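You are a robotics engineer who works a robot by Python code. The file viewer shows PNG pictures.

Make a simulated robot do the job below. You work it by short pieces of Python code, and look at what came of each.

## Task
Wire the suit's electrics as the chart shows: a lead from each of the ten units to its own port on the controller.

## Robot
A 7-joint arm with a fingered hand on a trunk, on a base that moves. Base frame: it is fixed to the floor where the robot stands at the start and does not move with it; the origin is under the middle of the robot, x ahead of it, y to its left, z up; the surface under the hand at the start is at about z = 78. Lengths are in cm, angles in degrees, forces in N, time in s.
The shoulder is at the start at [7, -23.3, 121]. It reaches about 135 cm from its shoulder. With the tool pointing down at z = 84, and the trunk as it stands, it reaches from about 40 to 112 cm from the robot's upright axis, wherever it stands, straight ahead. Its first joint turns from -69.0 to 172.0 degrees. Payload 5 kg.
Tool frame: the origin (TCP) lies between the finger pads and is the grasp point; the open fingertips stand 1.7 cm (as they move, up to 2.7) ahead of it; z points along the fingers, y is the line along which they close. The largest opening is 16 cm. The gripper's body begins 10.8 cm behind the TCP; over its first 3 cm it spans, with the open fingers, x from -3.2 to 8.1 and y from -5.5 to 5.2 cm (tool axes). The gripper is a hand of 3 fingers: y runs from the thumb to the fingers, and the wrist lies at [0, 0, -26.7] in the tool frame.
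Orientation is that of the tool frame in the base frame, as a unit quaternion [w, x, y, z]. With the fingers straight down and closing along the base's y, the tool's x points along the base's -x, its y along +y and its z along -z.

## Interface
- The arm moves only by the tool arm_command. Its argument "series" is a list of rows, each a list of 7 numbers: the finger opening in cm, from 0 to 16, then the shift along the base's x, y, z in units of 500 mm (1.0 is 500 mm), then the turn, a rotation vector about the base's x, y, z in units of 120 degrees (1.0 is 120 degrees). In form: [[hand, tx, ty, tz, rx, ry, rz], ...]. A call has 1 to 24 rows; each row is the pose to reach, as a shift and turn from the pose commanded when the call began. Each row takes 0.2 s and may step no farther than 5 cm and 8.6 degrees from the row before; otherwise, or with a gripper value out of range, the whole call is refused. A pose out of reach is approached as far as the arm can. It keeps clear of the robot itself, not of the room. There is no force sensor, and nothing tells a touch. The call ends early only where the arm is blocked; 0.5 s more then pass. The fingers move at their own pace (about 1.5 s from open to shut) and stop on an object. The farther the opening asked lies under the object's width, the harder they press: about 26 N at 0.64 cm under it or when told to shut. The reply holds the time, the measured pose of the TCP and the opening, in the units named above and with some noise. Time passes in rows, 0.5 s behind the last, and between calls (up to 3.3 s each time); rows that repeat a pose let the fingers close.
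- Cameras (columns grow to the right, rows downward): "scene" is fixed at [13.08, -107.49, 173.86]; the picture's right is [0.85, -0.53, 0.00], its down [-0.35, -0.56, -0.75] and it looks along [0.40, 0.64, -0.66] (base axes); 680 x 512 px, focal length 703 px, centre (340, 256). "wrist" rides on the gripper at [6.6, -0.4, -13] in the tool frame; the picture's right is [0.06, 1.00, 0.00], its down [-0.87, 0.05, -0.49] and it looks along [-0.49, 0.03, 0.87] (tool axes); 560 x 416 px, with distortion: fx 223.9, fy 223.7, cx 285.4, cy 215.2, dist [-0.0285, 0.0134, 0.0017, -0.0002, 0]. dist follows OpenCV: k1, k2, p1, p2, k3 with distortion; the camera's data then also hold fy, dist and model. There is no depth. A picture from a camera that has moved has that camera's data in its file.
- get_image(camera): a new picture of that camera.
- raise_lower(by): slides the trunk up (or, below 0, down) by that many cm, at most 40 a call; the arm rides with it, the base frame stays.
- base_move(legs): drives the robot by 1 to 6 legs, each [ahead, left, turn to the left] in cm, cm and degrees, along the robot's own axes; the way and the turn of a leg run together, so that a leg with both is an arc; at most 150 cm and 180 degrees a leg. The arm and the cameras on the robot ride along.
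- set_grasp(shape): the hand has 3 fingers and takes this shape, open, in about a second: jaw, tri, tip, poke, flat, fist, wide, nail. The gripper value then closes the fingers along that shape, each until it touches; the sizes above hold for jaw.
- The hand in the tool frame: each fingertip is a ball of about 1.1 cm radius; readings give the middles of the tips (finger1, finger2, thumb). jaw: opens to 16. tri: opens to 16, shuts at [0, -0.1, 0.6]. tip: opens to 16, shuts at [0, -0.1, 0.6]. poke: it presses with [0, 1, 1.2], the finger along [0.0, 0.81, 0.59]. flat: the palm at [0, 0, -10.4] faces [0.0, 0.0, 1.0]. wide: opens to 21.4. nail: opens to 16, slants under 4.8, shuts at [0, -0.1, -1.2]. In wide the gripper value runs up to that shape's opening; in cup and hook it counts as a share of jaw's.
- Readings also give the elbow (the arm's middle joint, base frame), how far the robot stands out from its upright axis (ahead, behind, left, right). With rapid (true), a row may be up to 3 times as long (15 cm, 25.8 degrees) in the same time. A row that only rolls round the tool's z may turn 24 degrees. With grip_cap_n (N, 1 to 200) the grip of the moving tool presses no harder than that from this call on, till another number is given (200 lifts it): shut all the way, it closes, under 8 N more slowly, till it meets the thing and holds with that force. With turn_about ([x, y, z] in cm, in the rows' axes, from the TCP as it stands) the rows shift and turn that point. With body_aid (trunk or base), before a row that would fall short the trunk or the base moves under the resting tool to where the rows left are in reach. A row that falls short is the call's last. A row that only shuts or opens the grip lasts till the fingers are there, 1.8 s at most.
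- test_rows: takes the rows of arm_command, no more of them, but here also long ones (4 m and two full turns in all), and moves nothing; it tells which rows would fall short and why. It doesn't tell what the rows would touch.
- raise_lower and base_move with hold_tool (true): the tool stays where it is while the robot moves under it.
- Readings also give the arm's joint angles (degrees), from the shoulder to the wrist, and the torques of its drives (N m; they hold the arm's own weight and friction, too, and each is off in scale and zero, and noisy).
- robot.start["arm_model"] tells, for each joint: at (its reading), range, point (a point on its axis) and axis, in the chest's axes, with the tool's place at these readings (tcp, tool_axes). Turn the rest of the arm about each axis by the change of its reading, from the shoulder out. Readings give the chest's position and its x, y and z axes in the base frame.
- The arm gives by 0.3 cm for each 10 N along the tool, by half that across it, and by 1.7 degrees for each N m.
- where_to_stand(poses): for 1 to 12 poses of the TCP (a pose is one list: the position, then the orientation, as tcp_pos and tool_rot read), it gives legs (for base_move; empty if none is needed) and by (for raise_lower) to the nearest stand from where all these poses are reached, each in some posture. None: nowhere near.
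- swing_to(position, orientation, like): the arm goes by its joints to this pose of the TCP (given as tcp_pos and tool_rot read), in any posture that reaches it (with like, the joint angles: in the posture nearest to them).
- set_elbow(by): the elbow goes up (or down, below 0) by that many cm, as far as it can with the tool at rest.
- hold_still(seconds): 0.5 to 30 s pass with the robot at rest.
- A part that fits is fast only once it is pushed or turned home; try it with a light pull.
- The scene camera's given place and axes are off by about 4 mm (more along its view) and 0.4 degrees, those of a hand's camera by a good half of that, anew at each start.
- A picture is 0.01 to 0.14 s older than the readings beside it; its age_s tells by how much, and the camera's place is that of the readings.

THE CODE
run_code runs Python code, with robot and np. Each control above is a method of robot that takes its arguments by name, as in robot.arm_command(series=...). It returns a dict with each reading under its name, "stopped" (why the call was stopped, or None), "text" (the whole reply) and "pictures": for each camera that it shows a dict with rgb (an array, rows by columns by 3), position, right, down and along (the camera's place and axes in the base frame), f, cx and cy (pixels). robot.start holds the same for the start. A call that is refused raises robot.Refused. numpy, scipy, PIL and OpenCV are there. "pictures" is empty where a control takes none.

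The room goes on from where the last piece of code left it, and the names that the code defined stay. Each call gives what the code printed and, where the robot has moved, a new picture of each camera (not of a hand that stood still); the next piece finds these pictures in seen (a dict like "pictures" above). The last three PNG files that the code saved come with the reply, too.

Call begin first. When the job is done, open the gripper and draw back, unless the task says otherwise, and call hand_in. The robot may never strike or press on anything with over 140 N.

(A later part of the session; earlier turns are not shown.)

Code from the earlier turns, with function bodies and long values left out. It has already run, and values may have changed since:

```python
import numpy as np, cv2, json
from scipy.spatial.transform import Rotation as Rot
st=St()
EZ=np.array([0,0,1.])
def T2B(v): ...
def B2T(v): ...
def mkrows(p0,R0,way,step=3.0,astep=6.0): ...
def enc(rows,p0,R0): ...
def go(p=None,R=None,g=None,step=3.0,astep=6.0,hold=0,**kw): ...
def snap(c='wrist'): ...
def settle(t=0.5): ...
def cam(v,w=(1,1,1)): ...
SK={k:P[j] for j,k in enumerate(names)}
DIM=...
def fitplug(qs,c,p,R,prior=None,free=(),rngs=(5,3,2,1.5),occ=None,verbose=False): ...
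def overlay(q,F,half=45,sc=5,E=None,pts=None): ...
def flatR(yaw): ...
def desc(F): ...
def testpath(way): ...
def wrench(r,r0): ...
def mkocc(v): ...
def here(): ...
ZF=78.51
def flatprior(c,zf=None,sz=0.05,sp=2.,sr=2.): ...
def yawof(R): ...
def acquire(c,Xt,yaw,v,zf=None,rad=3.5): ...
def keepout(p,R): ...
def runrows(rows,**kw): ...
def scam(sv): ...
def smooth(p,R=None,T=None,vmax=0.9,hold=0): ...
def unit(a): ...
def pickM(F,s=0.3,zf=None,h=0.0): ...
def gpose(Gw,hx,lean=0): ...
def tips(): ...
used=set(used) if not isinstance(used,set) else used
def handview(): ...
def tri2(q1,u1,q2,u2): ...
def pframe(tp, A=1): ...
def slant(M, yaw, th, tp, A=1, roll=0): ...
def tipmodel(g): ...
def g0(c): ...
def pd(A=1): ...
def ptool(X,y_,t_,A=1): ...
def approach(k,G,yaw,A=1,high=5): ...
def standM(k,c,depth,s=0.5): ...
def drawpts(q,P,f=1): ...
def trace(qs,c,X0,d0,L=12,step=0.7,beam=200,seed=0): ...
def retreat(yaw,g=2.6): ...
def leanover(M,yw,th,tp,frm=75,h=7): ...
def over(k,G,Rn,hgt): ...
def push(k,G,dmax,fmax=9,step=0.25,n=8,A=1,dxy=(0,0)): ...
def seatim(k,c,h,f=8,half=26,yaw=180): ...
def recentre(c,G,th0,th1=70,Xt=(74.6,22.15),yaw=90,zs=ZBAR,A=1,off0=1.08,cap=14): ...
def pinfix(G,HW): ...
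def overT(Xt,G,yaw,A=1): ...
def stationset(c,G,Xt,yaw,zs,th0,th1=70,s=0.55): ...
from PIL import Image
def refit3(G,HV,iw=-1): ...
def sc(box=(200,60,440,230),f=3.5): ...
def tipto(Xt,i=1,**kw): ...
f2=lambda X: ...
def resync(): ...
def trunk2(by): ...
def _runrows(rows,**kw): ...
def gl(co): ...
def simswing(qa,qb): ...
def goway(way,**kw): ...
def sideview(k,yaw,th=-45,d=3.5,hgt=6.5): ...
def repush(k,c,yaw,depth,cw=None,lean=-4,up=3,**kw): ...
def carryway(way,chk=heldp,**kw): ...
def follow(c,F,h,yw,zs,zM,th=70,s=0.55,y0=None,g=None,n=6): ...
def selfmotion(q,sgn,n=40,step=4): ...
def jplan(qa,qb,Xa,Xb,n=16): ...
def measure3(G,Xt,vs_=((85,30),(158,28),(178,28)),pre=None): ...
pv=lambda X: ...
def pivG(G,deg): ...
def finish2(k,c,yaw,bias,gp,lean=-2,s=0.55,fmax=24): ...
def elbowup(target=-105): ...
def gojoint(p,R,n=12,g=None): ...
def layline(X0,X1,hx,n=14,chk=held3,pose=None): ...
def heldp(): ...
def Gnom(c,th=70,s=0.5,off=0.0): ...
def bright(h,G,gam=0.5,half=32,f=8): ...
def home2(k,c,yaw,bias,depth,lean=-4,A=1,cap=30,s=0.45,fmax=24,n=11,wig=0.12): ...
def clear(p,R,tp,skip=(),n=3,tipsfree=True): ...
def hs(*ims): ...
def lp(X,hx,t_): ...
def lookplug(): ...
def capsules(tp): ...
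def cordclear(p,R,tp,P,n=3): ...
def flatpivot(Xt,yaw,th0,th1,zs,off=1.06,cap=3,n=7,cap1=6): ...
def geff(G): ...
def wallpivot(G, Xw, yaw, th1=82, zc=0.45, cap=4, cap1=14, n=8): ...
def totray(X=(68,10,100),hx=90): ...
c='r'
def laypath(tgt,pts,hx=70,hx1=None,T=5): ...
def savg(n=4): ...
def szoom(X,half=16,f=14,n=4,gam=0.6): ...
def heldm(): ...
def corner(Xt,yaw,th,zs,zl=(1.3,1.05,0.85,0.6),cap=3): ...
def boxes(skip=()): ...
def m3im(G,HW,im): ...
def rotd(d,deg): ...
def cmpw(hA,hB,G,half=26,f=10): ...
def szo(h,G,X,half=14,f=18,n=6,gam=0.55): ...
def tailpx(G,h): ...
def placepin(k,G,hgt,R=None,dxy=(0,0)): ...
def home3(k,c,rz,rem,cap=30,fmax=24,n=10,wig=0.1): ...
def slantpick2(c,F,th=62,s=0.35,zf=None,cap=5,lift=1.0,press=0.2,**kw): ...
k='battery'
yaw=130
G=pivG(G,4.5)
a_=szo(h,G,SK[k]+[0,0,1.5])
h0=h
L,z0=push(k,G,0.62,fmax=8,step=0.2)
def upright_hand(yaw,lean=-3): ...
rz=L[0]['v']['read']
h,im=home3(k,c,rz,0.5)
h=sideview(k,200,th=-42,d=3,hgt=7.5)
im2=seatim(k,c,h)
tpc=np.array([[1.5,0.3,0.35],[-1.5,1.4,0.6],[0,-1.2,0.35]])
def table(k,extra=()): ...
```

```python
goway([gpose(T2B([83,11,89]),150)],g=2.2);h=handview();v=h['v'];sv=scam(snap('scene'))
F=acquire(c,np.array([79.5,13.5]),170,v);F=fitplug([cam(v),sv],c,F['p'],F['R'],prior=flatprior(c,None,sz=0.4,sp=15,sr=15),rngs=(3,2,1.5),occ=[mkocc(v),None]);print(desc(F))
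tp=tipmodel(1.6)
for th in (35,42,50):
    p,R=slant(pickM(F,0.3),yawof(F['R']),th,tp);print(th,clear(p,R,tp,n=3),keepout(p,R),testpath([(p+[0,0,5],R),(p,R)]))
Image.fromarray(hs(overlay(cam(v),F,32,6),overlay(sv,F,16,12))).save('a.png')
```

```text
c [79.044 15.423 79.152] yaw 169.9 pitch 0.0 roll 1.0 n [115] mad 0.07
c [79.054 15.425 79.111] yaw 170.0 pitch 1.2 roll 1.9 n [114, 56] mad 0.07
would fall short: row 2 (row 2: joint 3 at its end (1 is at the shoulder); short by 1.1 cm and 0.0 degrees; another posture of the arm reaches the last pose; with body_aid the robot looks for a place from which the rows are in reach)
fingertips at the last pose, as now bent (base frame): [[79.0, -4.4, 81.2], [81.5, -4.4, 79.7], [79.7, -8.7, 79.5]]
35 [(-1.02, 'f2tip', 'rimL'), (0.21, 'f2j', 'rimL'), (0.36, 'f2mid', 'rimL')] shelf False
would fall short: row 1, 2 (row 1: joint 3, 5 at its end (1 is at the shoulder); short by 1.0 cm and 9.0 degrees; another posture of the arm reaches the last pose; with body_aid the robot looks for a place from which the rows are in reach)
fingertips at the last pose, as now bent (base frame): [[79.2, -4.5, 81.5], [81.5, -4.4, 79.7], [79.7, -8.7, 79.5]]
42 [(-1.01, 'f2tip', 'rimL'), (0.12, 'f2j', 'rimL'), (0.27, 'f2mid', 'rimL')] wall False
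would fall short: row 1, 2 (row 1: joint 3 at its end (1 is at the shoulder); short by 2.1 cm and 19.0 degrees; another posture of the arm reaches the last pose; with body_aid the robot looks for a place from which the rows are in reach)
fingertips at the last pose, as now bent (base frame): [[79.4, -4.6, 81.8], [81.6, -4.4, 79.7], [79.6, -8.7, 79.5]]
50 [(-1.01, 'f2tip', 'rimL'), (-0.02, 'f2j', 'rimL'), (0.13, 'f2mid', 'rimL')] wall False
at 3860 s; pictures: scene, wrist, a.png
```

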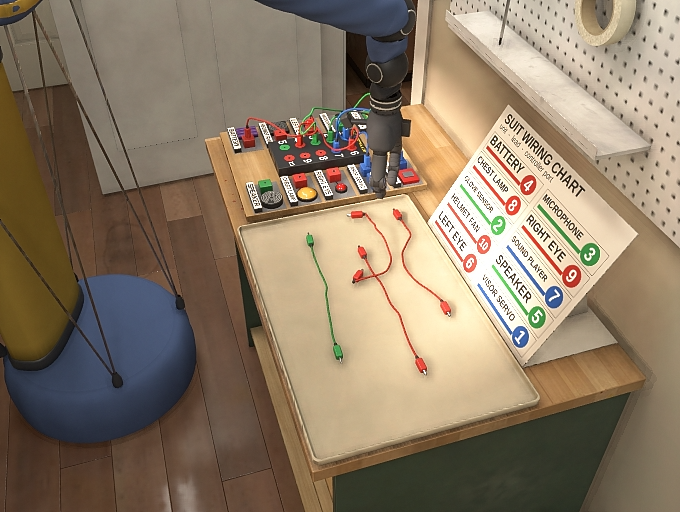

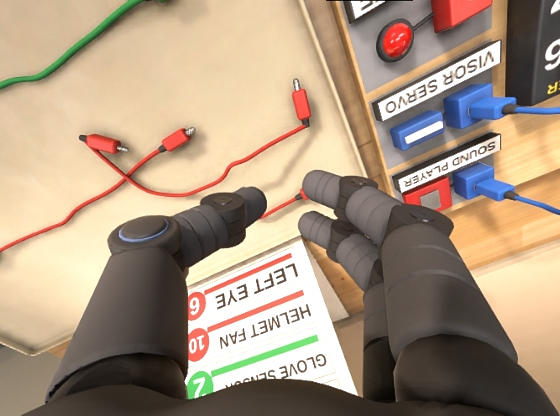

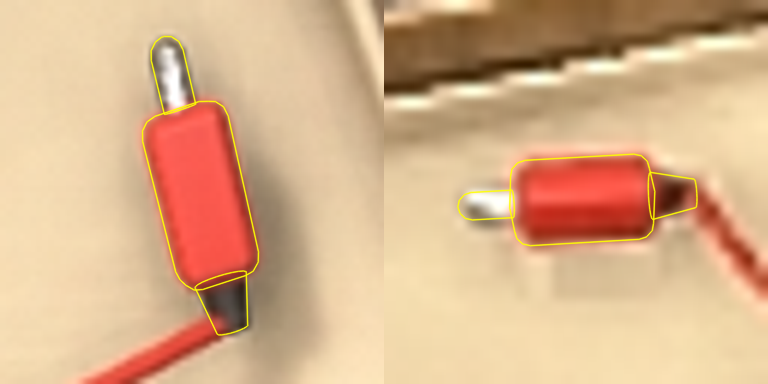

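```python
goway([gpose(T2B([72,6,92]),100)])
def tq(way):
    for p,R in way:
        k_=keepout(p,R)
        if k_: return k_[0]
    return 'ok' if robot.test_rows(series=enc([(p,R,st.g) for p,R in way],st.p,st.R))['text'].startswith('every row') else '--'
for x in (62,67,73,80):
    out=[]
    for yw in (0,30,60,120,135,150,165,180,200):
        M=T2B([x,11,79.6]);out.append('%d:%s'%(yw,tq([slant(M+[0,0,8],(yw+100)/2,25,tp),slant(M+[0,0,6],yw,48,tp),slant(M,yw,48,tp)])))
    print(x,' '.join(out))
v=here()
for xy,yw in (([74,-3],65),([76.5,3.1],90),([87.2,13],90),([67,9.9],90)):
    try: acquire('g' if xy[0]==67 else 'r',np.array(xy,float),yw,v)
    except Exception as e: print(xy,e)
```

```text
62 0:ok 30:ok 60:ok 120:ok 135:ok 150:ok 165:ok 180:ok 200:ok
67 0:ok 30:ok 60:ok 120:ok 135:ok 150:ok 165:-- 180:-- 200:--
73 0:ok 30:ok 60:ok 120:ok 135:-- 150:s 165:s 180:s 200:s
80 0:ok 30:ok 60:ok 120:ok 135:s 150:s 165:s 180:s 200:s
c [73.305 -3.386 79.148] yaw 46.1 pitch 0.0 roll -0.3 n [62] mad 0.08
c [73.467 -3.914 79.148] yaw 6.8 pitch 0.1 roll 0.0 n [41] mad 0.12
c [87.471 12.884 79.153] yaw 93.3 pitch 0.2 roll 0.2 n [97] mad 0.06
c [67.008  9.899 79.15 ] yaw 84.2 pitch -0.0 roll -1.3 n [109] mad 0.05
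at 3863 s; pictures: scene, wrist
```

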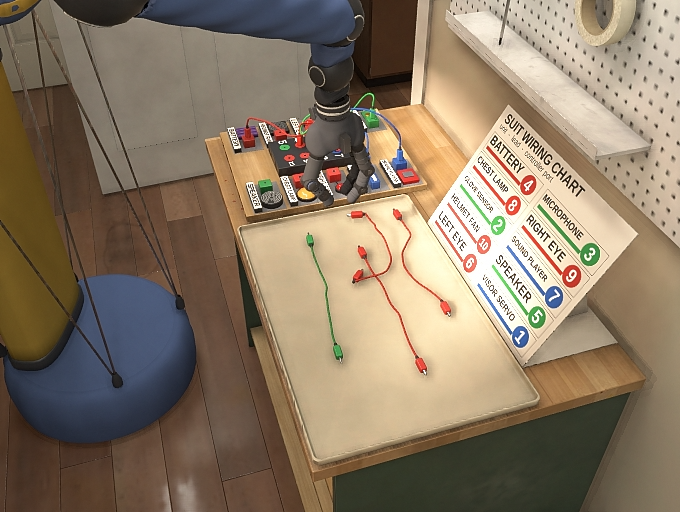

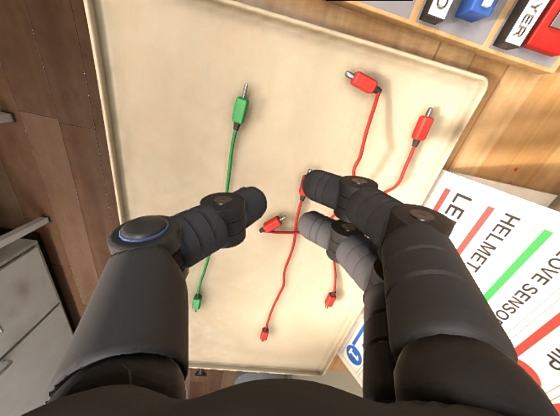

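```python
def first2(c,Xt,yaw,th=55,s=0.3,**kw):
    p,R=gpose(T2B([Xt[0],Xt[1],87])-T2B([np.cos(np.radians(yaw)),np.sin(np.radians(yaw)),0])*5,max(yaw,75));goway([(p+[0,0,4],R),(p,R)],g=2.2);v=here();F=acquire(c,np.array(Xt,float),yaw,v)
    assert F['mad']<0.15 and F['n'][0]>50
    tp=tipmodel(1.6);print(clear(*slant(pickM(F,s),yawof(F['R']),th,tp),tp))
    leanover(pickM(F,s),yawof(F['R']),th,tp)
    G,im=slantpick2(c,F,th=th,s=s,**kw);Image.fromarray(im).save('b.png')
    assert pd()>DIM[c]['w']+1.7
    go(st.p+[0,0,3],step=1.2);return G
c='r';G=first2(c,[76.5,3.1],88)
```

```text
c [76.309  3.048 79.136] yaw 90.7 pitch 0.0 roll 0.1 n [118] mad 0.07
[(0.31, 'thj', 'tray'), (0.46, 'thmid', 'tray'), (1.37, 'f2j', 'tray')]
c [76.331  3.028 79.131] yaw 91.1 pitch -0.9 roll -0.4 n [107] mad 0.08
c [76.351  2.98  79.139] yaw 90.9 pitch -1.1 roll 0.3 n [113] mad 0.05
F [1.2 0.8 8.5] h [2.86 0.99 1.18] [[1.48, 0.75, 0.53], [-1.5, 1.65, 0.84], [0.08, -1.05, 0.39]] 3.16
[[1.49, 0.98, 0.51], [-1.57, 1.56, 0.7], [0.01, -1.26, 0.5]] 3.24 th_eff 56 yaw -1 s 0.33 off -0.34
at 3882 s; pictures: scene, wrist, b.png
```

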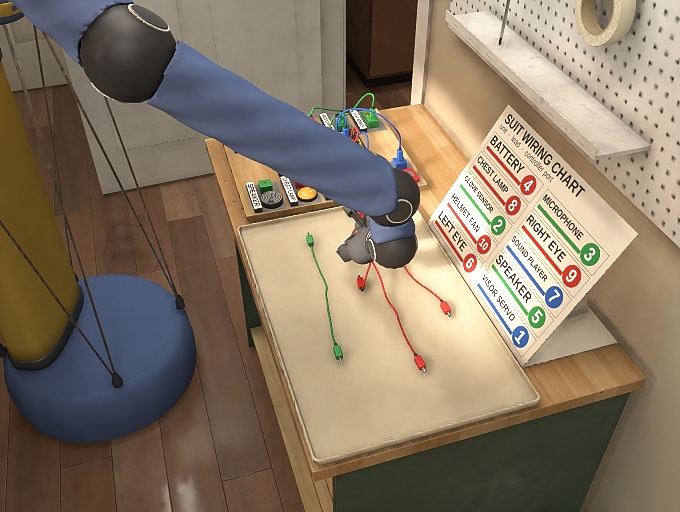

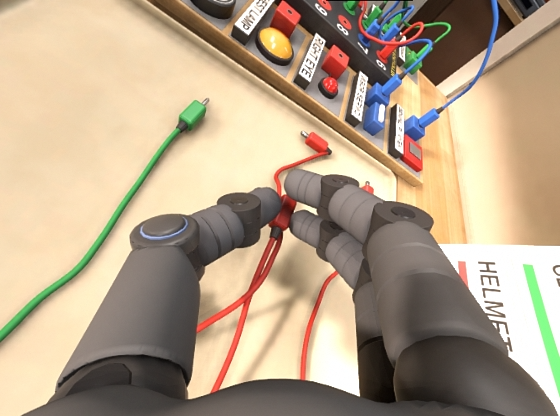

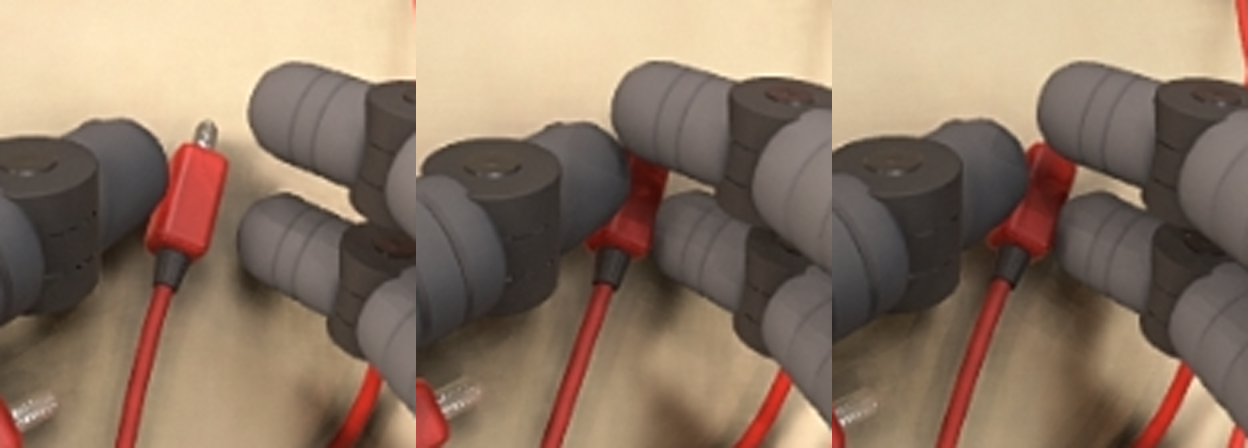

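```python
tpn=np.array(tips())
carryway([slant(T2B([75,12,82.5]),90,56,tpn),slant(T2B([74.6,20,84.6]),90,56,tpn),slant(T2B([74.6,22.15,85]),90,56,tpn)],step=1.2)
G,im=recentre(c,G,56,68);Image.fromarray(im).save('a.png');print(geff(G))
carryway([ptool([73,14,88],90,15)])
```

```text
F [-1.5 -0.1  2.6] tips h [2.95 0.72 0.71] 3.12
c [74.756 22.467 81.736] yaw 89.3 pitch 1.1 roll 0.2 n [23] mad 0.24
c [-0.77  0.25  0.96] ax [0.38 0.14 0.92] phi 22 x [ 0.5  -0.86 -0.08] tip [-0.01  0.52  2.82] n [23] mad 0.24
[[1.54, 0.77, 0.39], [-1.54, 1.53, 0.75], [0.01, -1.12, 0.48]] 3.08
th_eff 67 yaw 0 s 0.32 off -0.12
at 3900 s; pictures: scene, wrist, a.png
```

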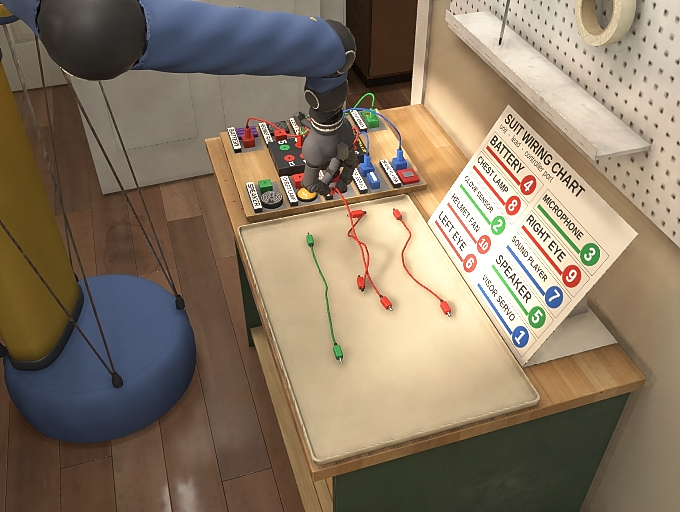

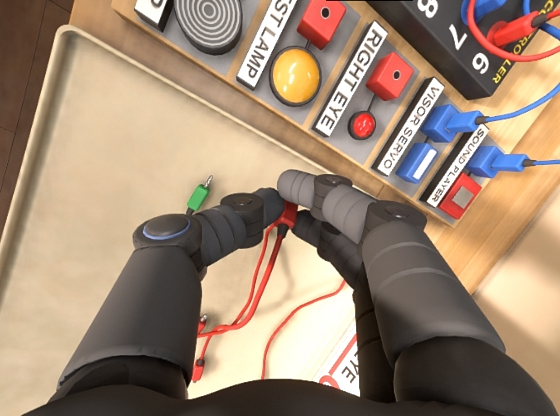

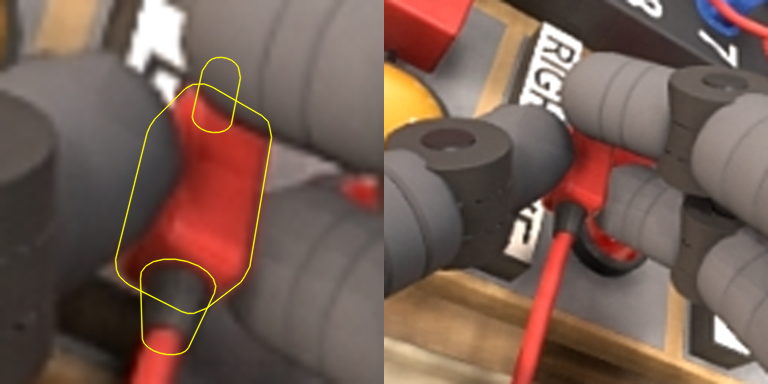

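```python
box=(300,150,460,330);S=[sc(box,2.6)]
carryway([ptool([73,14,96],90,5)],step=1.2);S.append(sc(box,2.6))
carryway([ptool([73,12,102],90,5)],step=1.0);go(hold=2);S.append(sc(box,2.6))
Image.fromarray(hs(*S)).save('a.png');print(pd())
```

```text
3.0406249357656723
at 3904 s; pictures: scene, wrist, a.png
```

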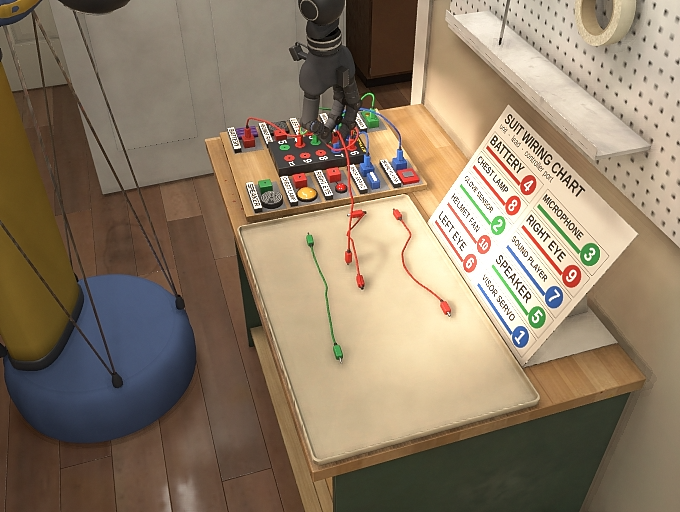

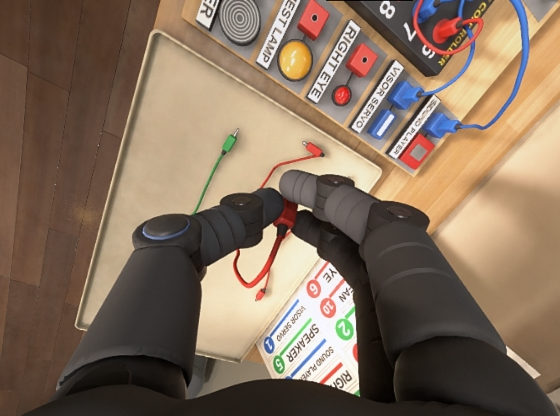

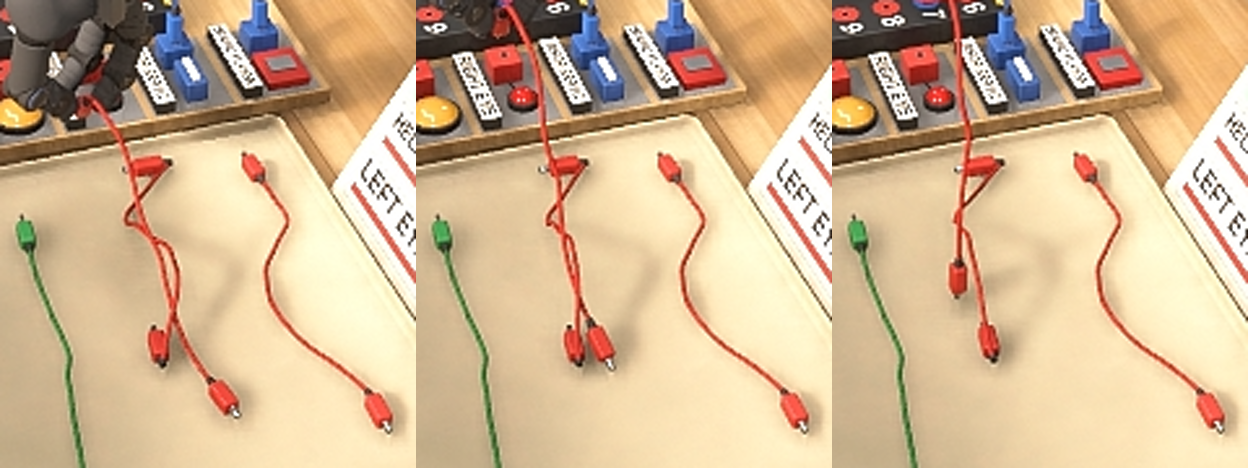

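```python
smooth(*ptool([70,14,104],90,5));S=[sc(box,2.6)];smooth(*ptool([69,15,107.5],90,5),hold=4);S.append(sc(box,2.6))
h=handview();sv=scam(snap('scene'));Image.fromarray(hs(*S)).save('a.png');print(pd())
```

```text
3.0406249357656723
at 3910 s; pictures: scene, wrist, a.png
```

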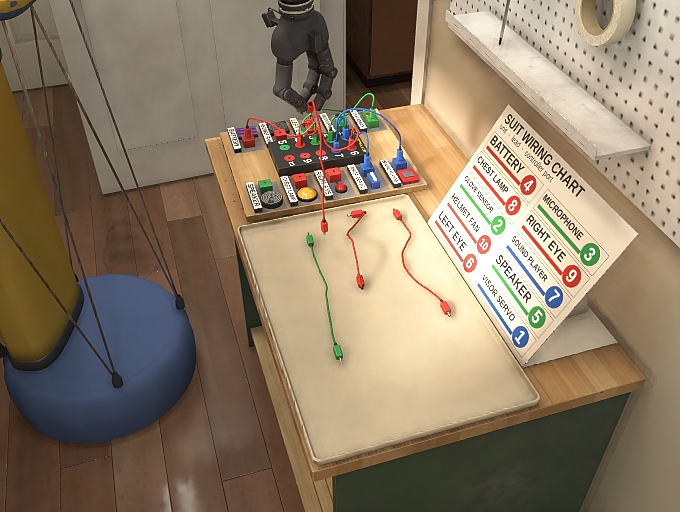

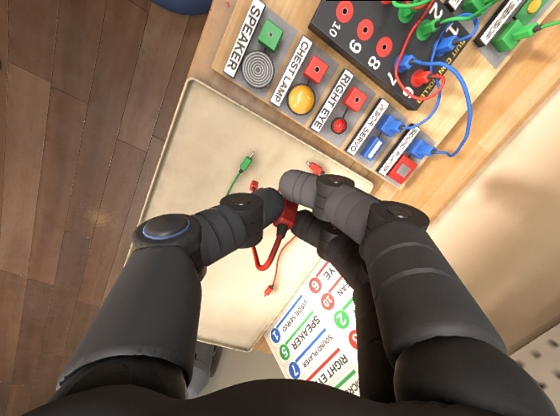

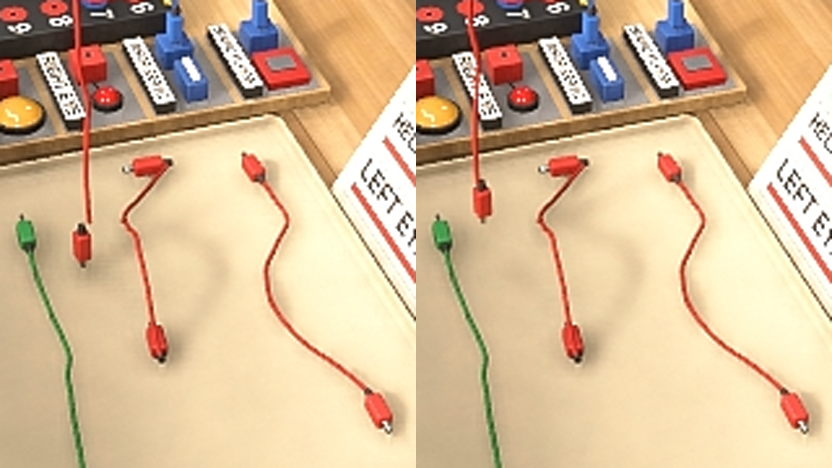

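```python
X,e=tri2(sv,(324.5,226.3),h['q'],(254,185));dB=B2T(X)-[69,15,107.5];print(B2T(X),e,dB)
def layB(pin,dB,hx,dirn,zs=ZF,lp_=2.3):
    t0=np.array([pin[0],pin[1],zs+lp_])-dB;d=np.array([np.cos(np.radians(dirn)),np.sin(np.radians(dirn)),0])
    way=[ptool(t0+[0,0,2],hx,5),ptool(t0-[0,0,0.15],hx,5)]+[ptool(t0+d*a+[0,0,b],hx,5) for a,b in ((3,-0.7),(6,-2.3),(8.5,-4.7),(11,-8))]
    assert testpath(way)
    smooth(*way[0],hold=5);smooth(*way[1],T=9);runrows(mkrows(st.p,st.R,[(*w_,0) for w_ in way[2:]],0.7,5));print(t0,pd())
layB([75.8,11.8],dB,90,182)
```

```text
[69.877  8.107 83.502] 0.14979659766541104 [  0.877  -6.893 -23.998]
[ 74.923  18.693 104.808] 2.9898160478531115
at 3921 s; pictures: scene, wrist
```

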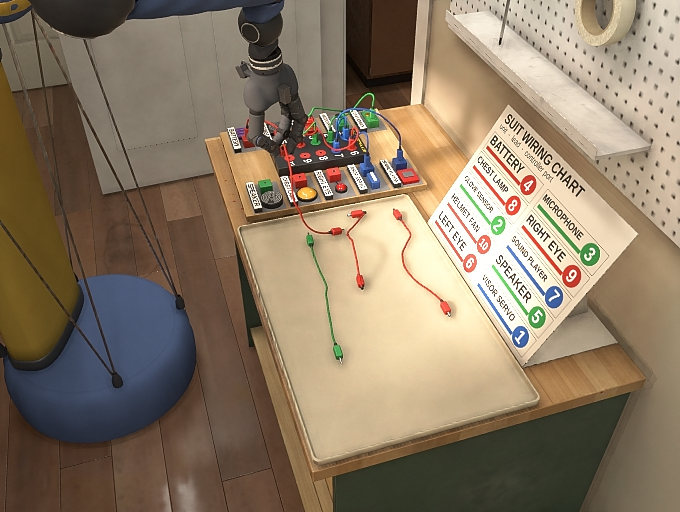

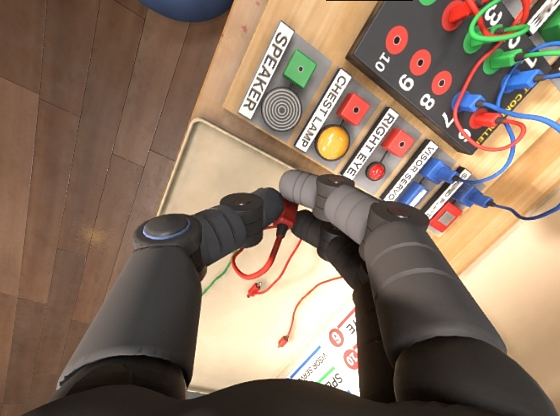

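```python
carryway([ptool([65,25,92],90,5),ptool([66.8,29.5,88],90,0)],step=1.2)
G3,im=wallpivot(Gnom(c,52,0.32),[67.0,32.7,82.5],90,th1=87,cap=5,cap1=15)
G,HW,im=measure3(G3,[61.3,30.5,87.2],vs_=((95,30),(130,28),(158,28)));print(geff(G),pd());Image.fromarray(m3im(G,HW,im)).save('a.png')
```

```text
[(0.61, 'f1tip', 'ctrl'), (0.93, 'f2tip', 'blk_chest'), (1.82, 'f2tip', 'ctrl')] [(1.08, 'f2tip', 'ctrl'), (1.09, 'thtip', 'ctrl'), (1.12, 'f1tip', 'ctrl')]
[-0.  -0.9 -0. ] [[1.43, 0.92, 0.67], [-1.58, 1.49, 0.72], [0.01, -1.31, 0.64]] 3.22
[[1.5, 0.57, 0.44], [-1.48, 1.44, 0.74], [-0.04, -1.09, 0.51]] 2.92
[[1.5, 0.59, 0.44], [-1.49, 1.55, 0.68], [-0.04, -1.13, 0.48]]
[[1.5, 0.59, 0.44], [-1.49, 1.55, 0.68], [-0.04, -1.13, 0.48]]
[[1.53, 0.64, 0.44], [-1.49, 1.55, 0.68], [-0.05, -1.23, 0.5]]
c [-0.82  0.18  0.92] ax [0.31 0.06 0.95] phi 18 x [ 0.46 -0.88 -0.09] tip [-0.19  0.31  2.84] n [56, 56, 40, 31] mad 0.15
c [-0.82  0.18  0.93] ax [0.31 0.06 0.95] phi 18 x [ 0.45 -0.89 -0.09] tip [-0.18  0.31  2.85] n [57, 56, 40, 30] mad 0.15
pin offsets [(np.float64(-0.02), 99), (np.float64(0.0), 135), (np.float64(-0.03), 116)]
pinfix c [-0.81  0.18  0.92] ax [0.32 0.07 0.95] phi 19 x [ 0.45 -0.89 -0.09] tip [-0.16  0.32  2.84] n [57, 56, 40, 30] mad 0.15
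th_eff 72 yaw -2 s 0.31 off -0.12 3.1359846938401983
at 3940 s; pictures: scene, wrist, a.png
```

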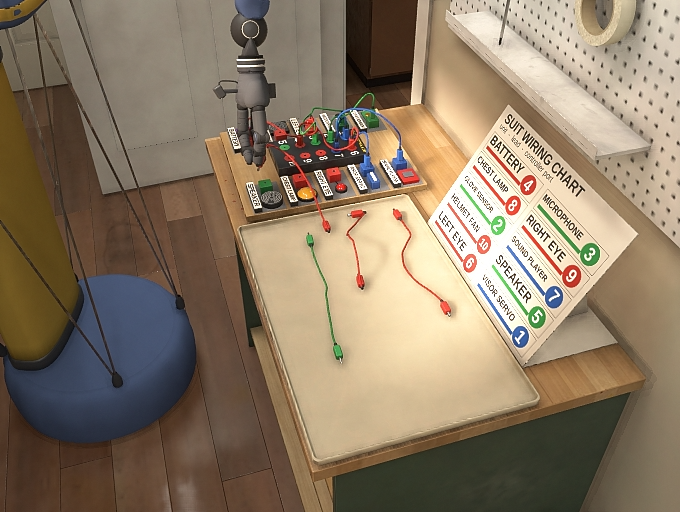

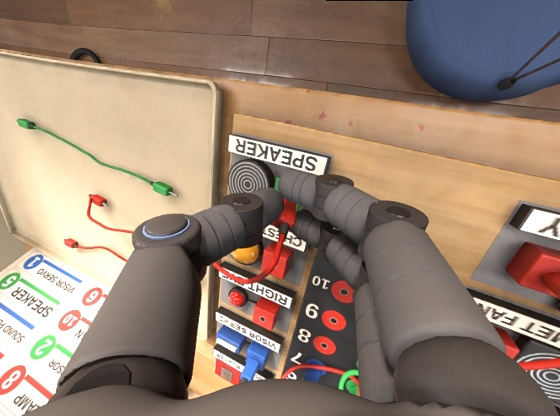

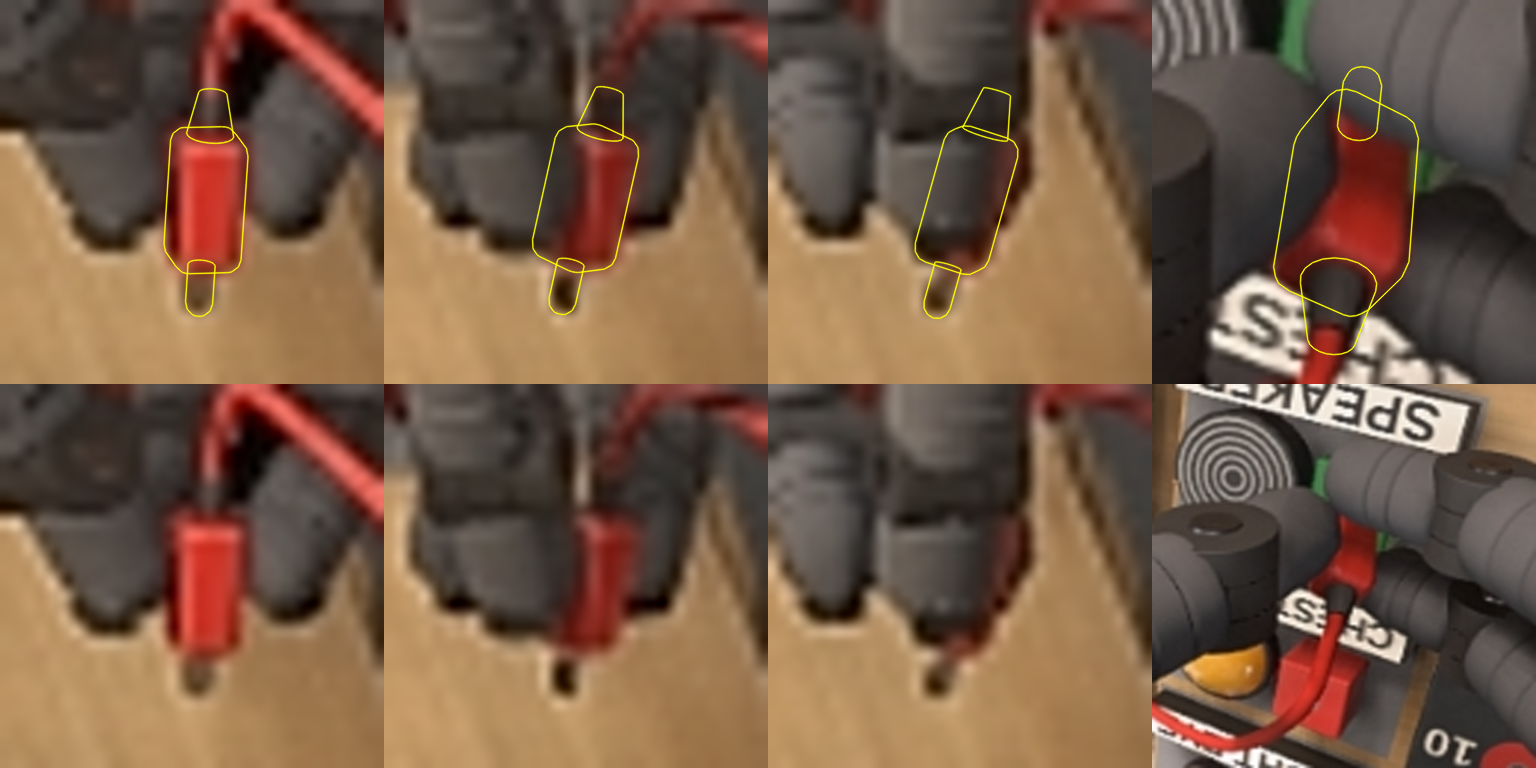

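```python
k='chest';yaw=130
p,R=over(k,G,ptool([0,0,0],yaw,0)[1],-0.62);print(clear(p,R,np.array(tips()),n=3))
carryway([overT([68,29,86],G,yaw)],step=1.2);h=approach(k,G,yaw,high=2)
Image.fromarray(np.vstack([szo(h,G,SK[k]+[0,0,1.5]),cmpw(HW[-1],h,G,28,9)])).save('a.png')
```

```text
[(0.49, 'f1tip', 'blk_chest'), (0.83, 'thtip', 'blk_chest'), (0.93, 'f2tip', 'blk_chest')]
off [-0.01 -0.15  0.66] ax [ 0. -0. -1.] [[1.49, 0.59, 0.41], [-1.49, 1.55, 0.68], [-0.02, -1.09, 0.56]]
off [0.05 0.04 0.43] ax [ 0.  0. -1.] [[1.49, 0.59, 0.41], [-1.49, 1.55, 0.68], [-0.02, -1.09, 0.56]]
at 3947 s; pictures: scene, wrist, a.png
```

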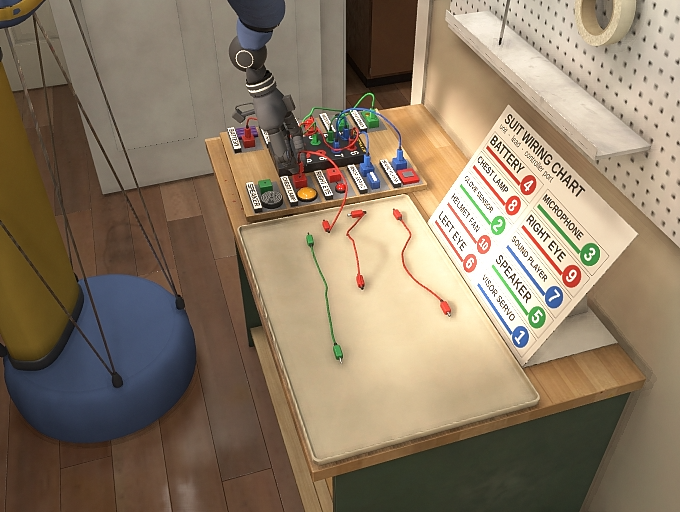

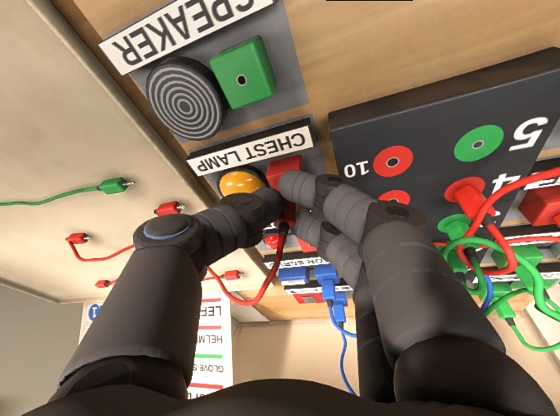

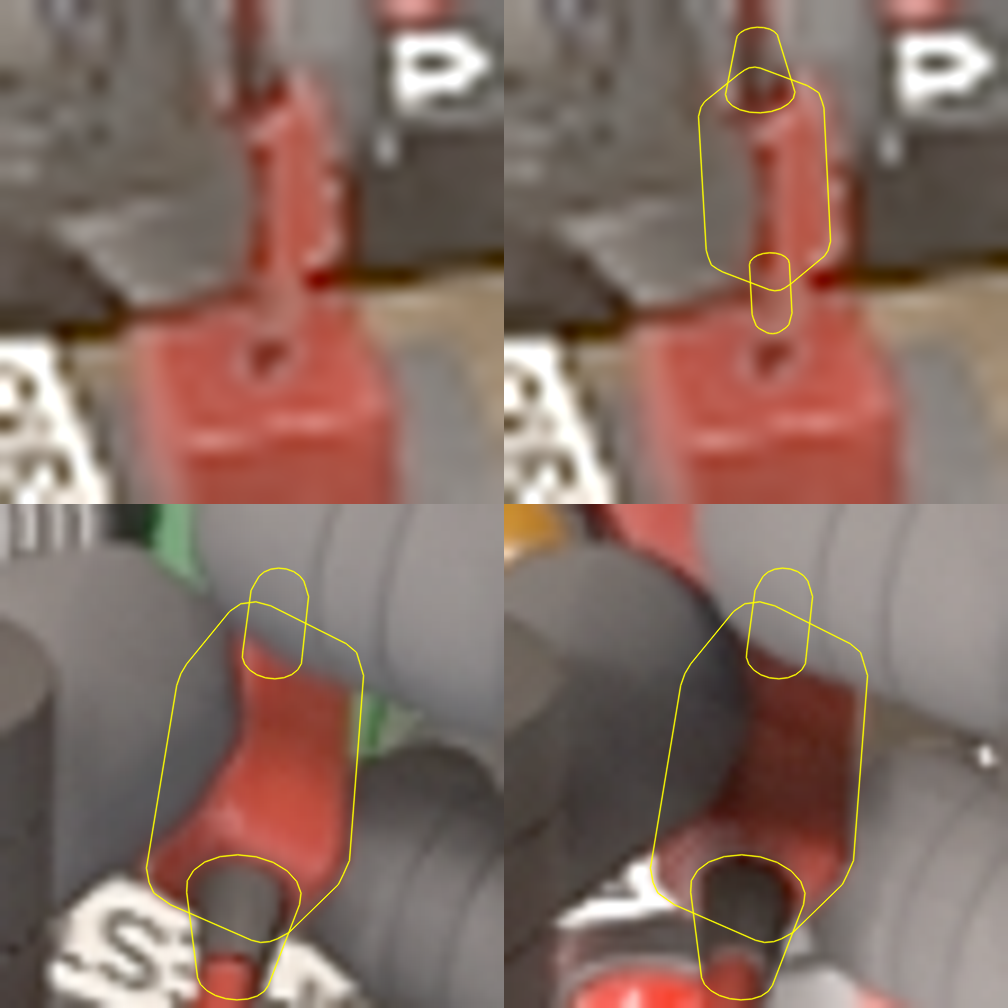

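```python
h0=h;L,z0=push(k,G,0.62,fmax=8,step=0.2,dxy=(-0.08,0.01))
Image.fromarray(np.vstack([szo(L[-1],G,SK[k]+[0,0,1.5]),cmpw(h0,L[-1],G,28,9)])).save('a.png')
```

```text
cmd 0.15 depth 0.11 xy [-0.12  0.02] F [-1.6 -0.1  2.4] pd 3.02
cmd 0.35 depth 0.25 xy [-0.07  0.01] F [-0.7 -1.   1.4] pd 3.10
cmd 0.55 depth 0.38 xy [-0.06  0.01] F [-2.1  0.2  3.2] pd 3.00
cmd 0.75 depth 0.52 xy [-0.06  0.04] F [-2.   0.7  5.1] pd 3.00
cmd 0.95 depth 0.63 xy [-0.09  0.05] F [-0.4 -0.9  6.7] pd 3.00
at 3954 s; pictures: scene, wrist, a.png
```

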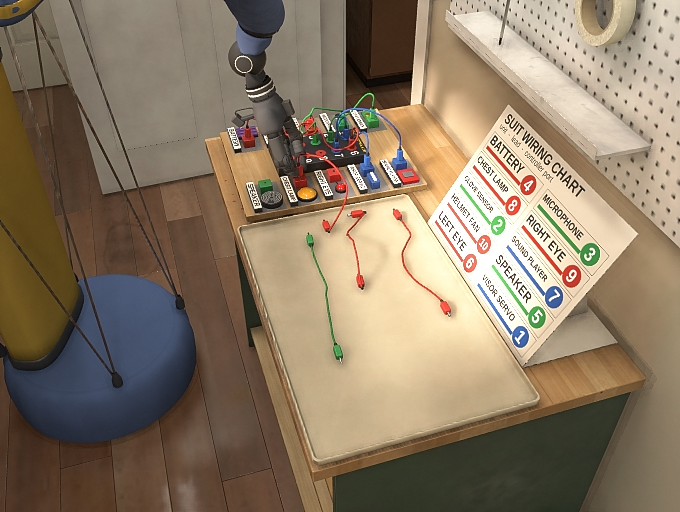

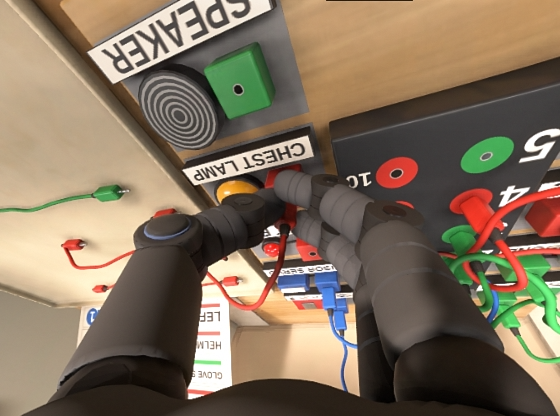

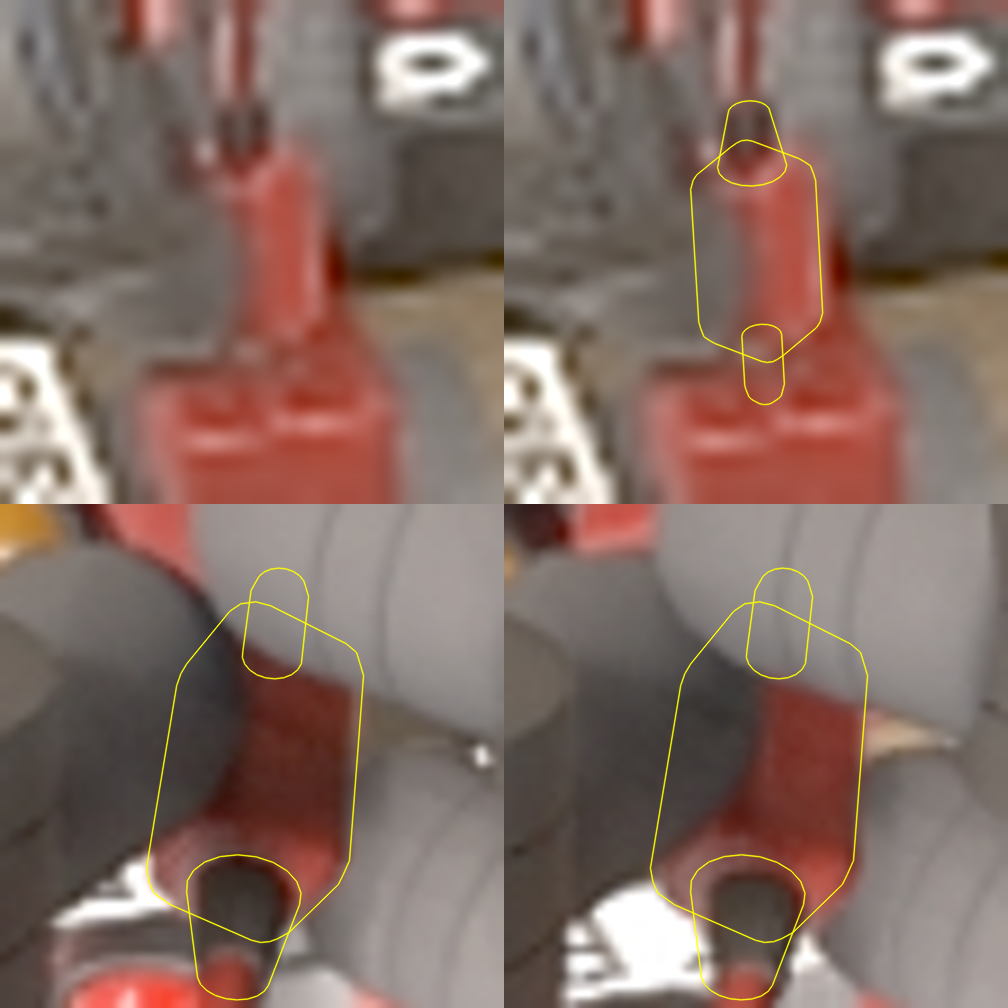

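```python
def finish3(k,c,L,yaw,rem=0.5,view=190,lean=-3):
    rz=L[0]['v']['read'];upright_hand(yaw,lean);print(wrench(settle(),rz).round(1),tips())
    h,im=home3(k,c,rz,rem);retreat(yaw,g=g0(c)+1.3)
    go(st.p+[0,0,2]);Image.fromarray(im).save('b.png')
    h=sideview(k,view,th=-42,d=3,hgt=7.5);im2=seatim(k,c,h);Image.fromarray(im2).save('a.png')
finish3(k,c,L,yaw)
```

```text
lean -18 -> -3
[-0.6 -2.1  4.8] [[1.49, 0.38, 0.42], [-1.49, 1.55, 0.68], [0.02, -1.09, 0.4]]
[[1.55, 0.06, 0.25], [-1.49, 1.55, 0.68], [0.02, -1.03, 0.43]] 3.00 grip F [ 0. -3.  1.]
0.3/0.19/7N(0,-0)pd2.87 0.6/0.35/5N(-2,-2)pd2.87 0.9/0.41/11N(-0,-2)pd2.95 1.2/0.63/15N(-3,-6)pd2.92 1.5/0.68/23N(-4,-4)pd2.93 1.8/0.70/32N(-7,-4)pd2.87
gap 0.01 roll 37 n [58] mad 0.18 sc 34
at 3980 s; pictures: scene, wrist, b.png, a.png
```

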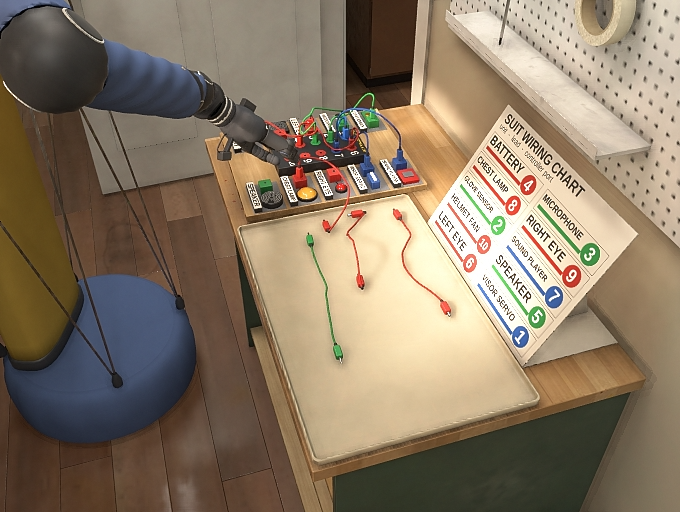

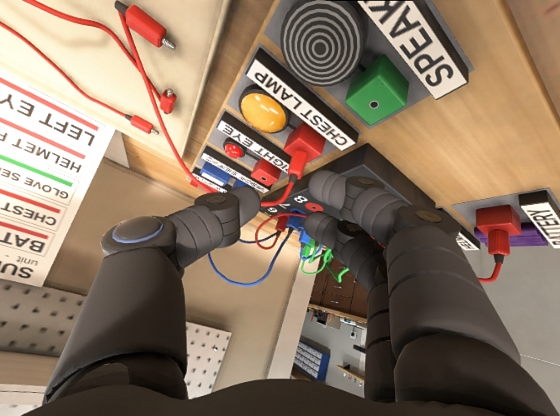

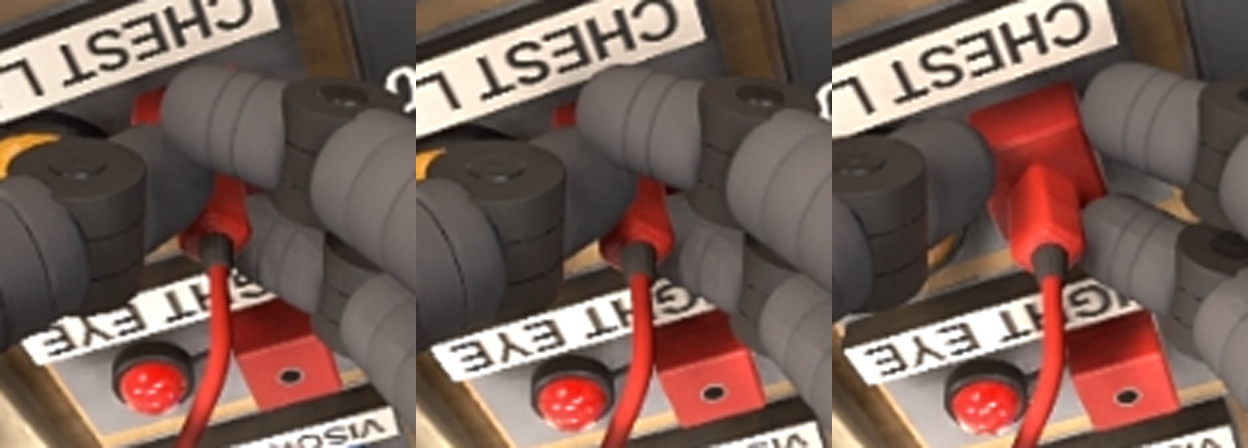

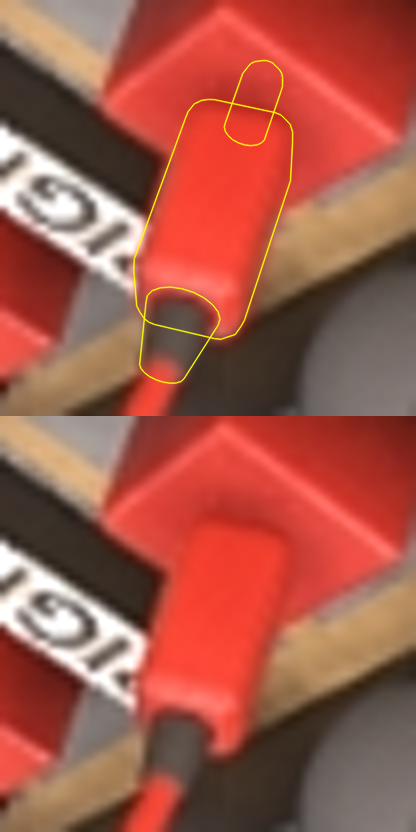

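```python
go(st.p+[0,0,4]);goway([gpose(T2B([66,20,97]),140),gpose(T2B([70,6,93]),100),gpose(T2B([70.5,7,88]),95)],g=2.2);h=handview();v=h['v'];sv=scam(snap('scene'))
F=acquire(c,np.array([71,12.5]),95,v)
P=trace([h['q'],sv],'r',F['p']-F['R'][:,2]*2.05,T2B([0.7,0.3,0.4]),L=14);print(B2T(P)[::2].round(1))
Image.fromarray(hs(overlay(cam(v),F,32,6),drawpts(h['q'],P,1.5)[:400,250:750])).save('a.png')
```

```text
c [71.627 13.466 79.141] yaw 89.0 pitch 0.5 roll -0.6 n [120] mad 0.06
[[71.3 11.4 79.2]
 [72.5 12.1 79.6]
 [73.5 12.9 80. ]
 [74.6 13.8 80.4]
 [75.6 14.6 81. ]
 [76.5 15.4 81.7]
 [77.2 16.2 82.5]
 [77.8 17.2 83.3]
 [78.1 18.3 84.2]
 [78.1 19.4 85. ]
 [77.8 20.5 85.8]]
at 3988 s; pictures: scene, wrist, a.png
```

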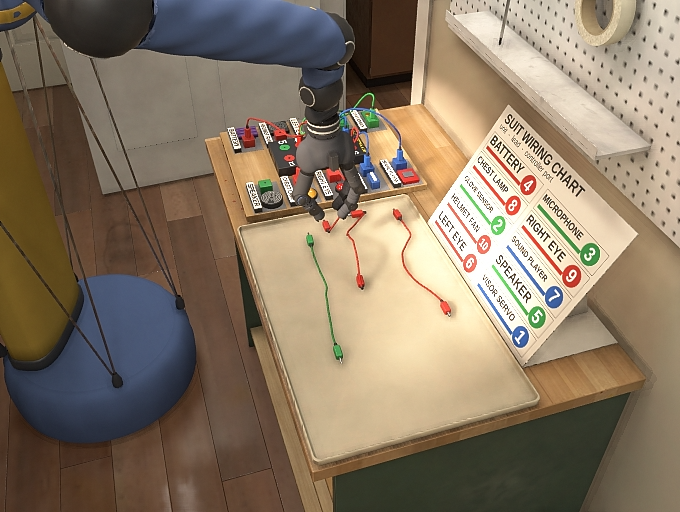

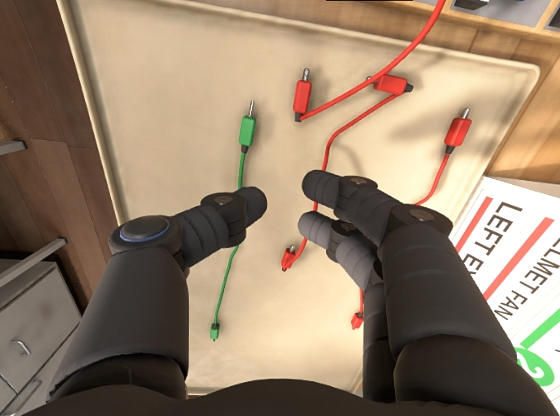

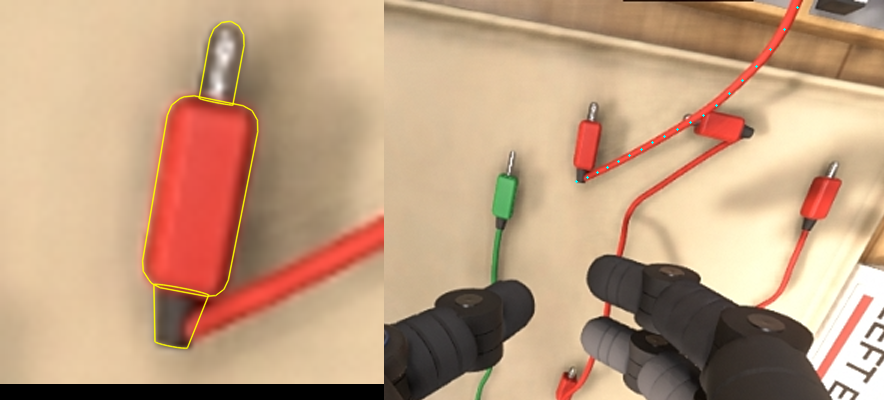

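```python
def straddle(F,dyaw,th=48,s0=-1.45,g=1.9,zf=None,n=8,hh=0.12):
    tp=tipmodel(g);y0=yawof(F['R']);H=F['p']-flatR(y0)[:,2]*2.05;z=(ZF if zf is None else zf)+1.1+hh
    def P(y_):
        M=H+flatR(y_)[:,2]*(2.05-s0);M[2]=z;return slant(M,y_,th,tp)
    way=[P(y0+dyaw*t) for t in np.linspace(0,1,n+1)];print([clear(*w_,tp,n=1) for w_ in (way[0],way[-1])])
    p,R=way[0];assert testpath([(p+[0,0,4],R)]+way)
    go(p+[0,0,4],R,g=g);go(p+[0,0,1.2],step=1,hold=1);h=handview();b=h['pt']-st.p;go(p-b,step=0.4,hold=1);L=[here()]
    runrows([(p-b,R,g) for p,R in way[1:]]);L.append(here());go(st.p+[0,0,2],step=0.6,hold=1);L.append(here())
    F2=dict(F);F2['R']=flatR(y0+dyaw*0.85);F2['p']=H+F2['R'][:,2]*2.05
    return F2,L
F2,L=straddle(F,40);Image.fromarray(hs(*[cv2.resize(v['rgb'][130:310,200:380],None,fx=2.5,fy=2.5) for v in L])).save('a.png')
F=acquire(c,B2T(F2['p'])[:2],yawof(F2['R']),L[-1])
```

```text
[[(0.68, 'thj', 'tray')], [(0.68, 'thj', 'tray')]]
c [71.933 10.64  79.148] yaw 96.4 pitch -0.0 roll 0.2 n [117] mad 0.05
at 3999 s; pictures: scene, wrist, a.png
```

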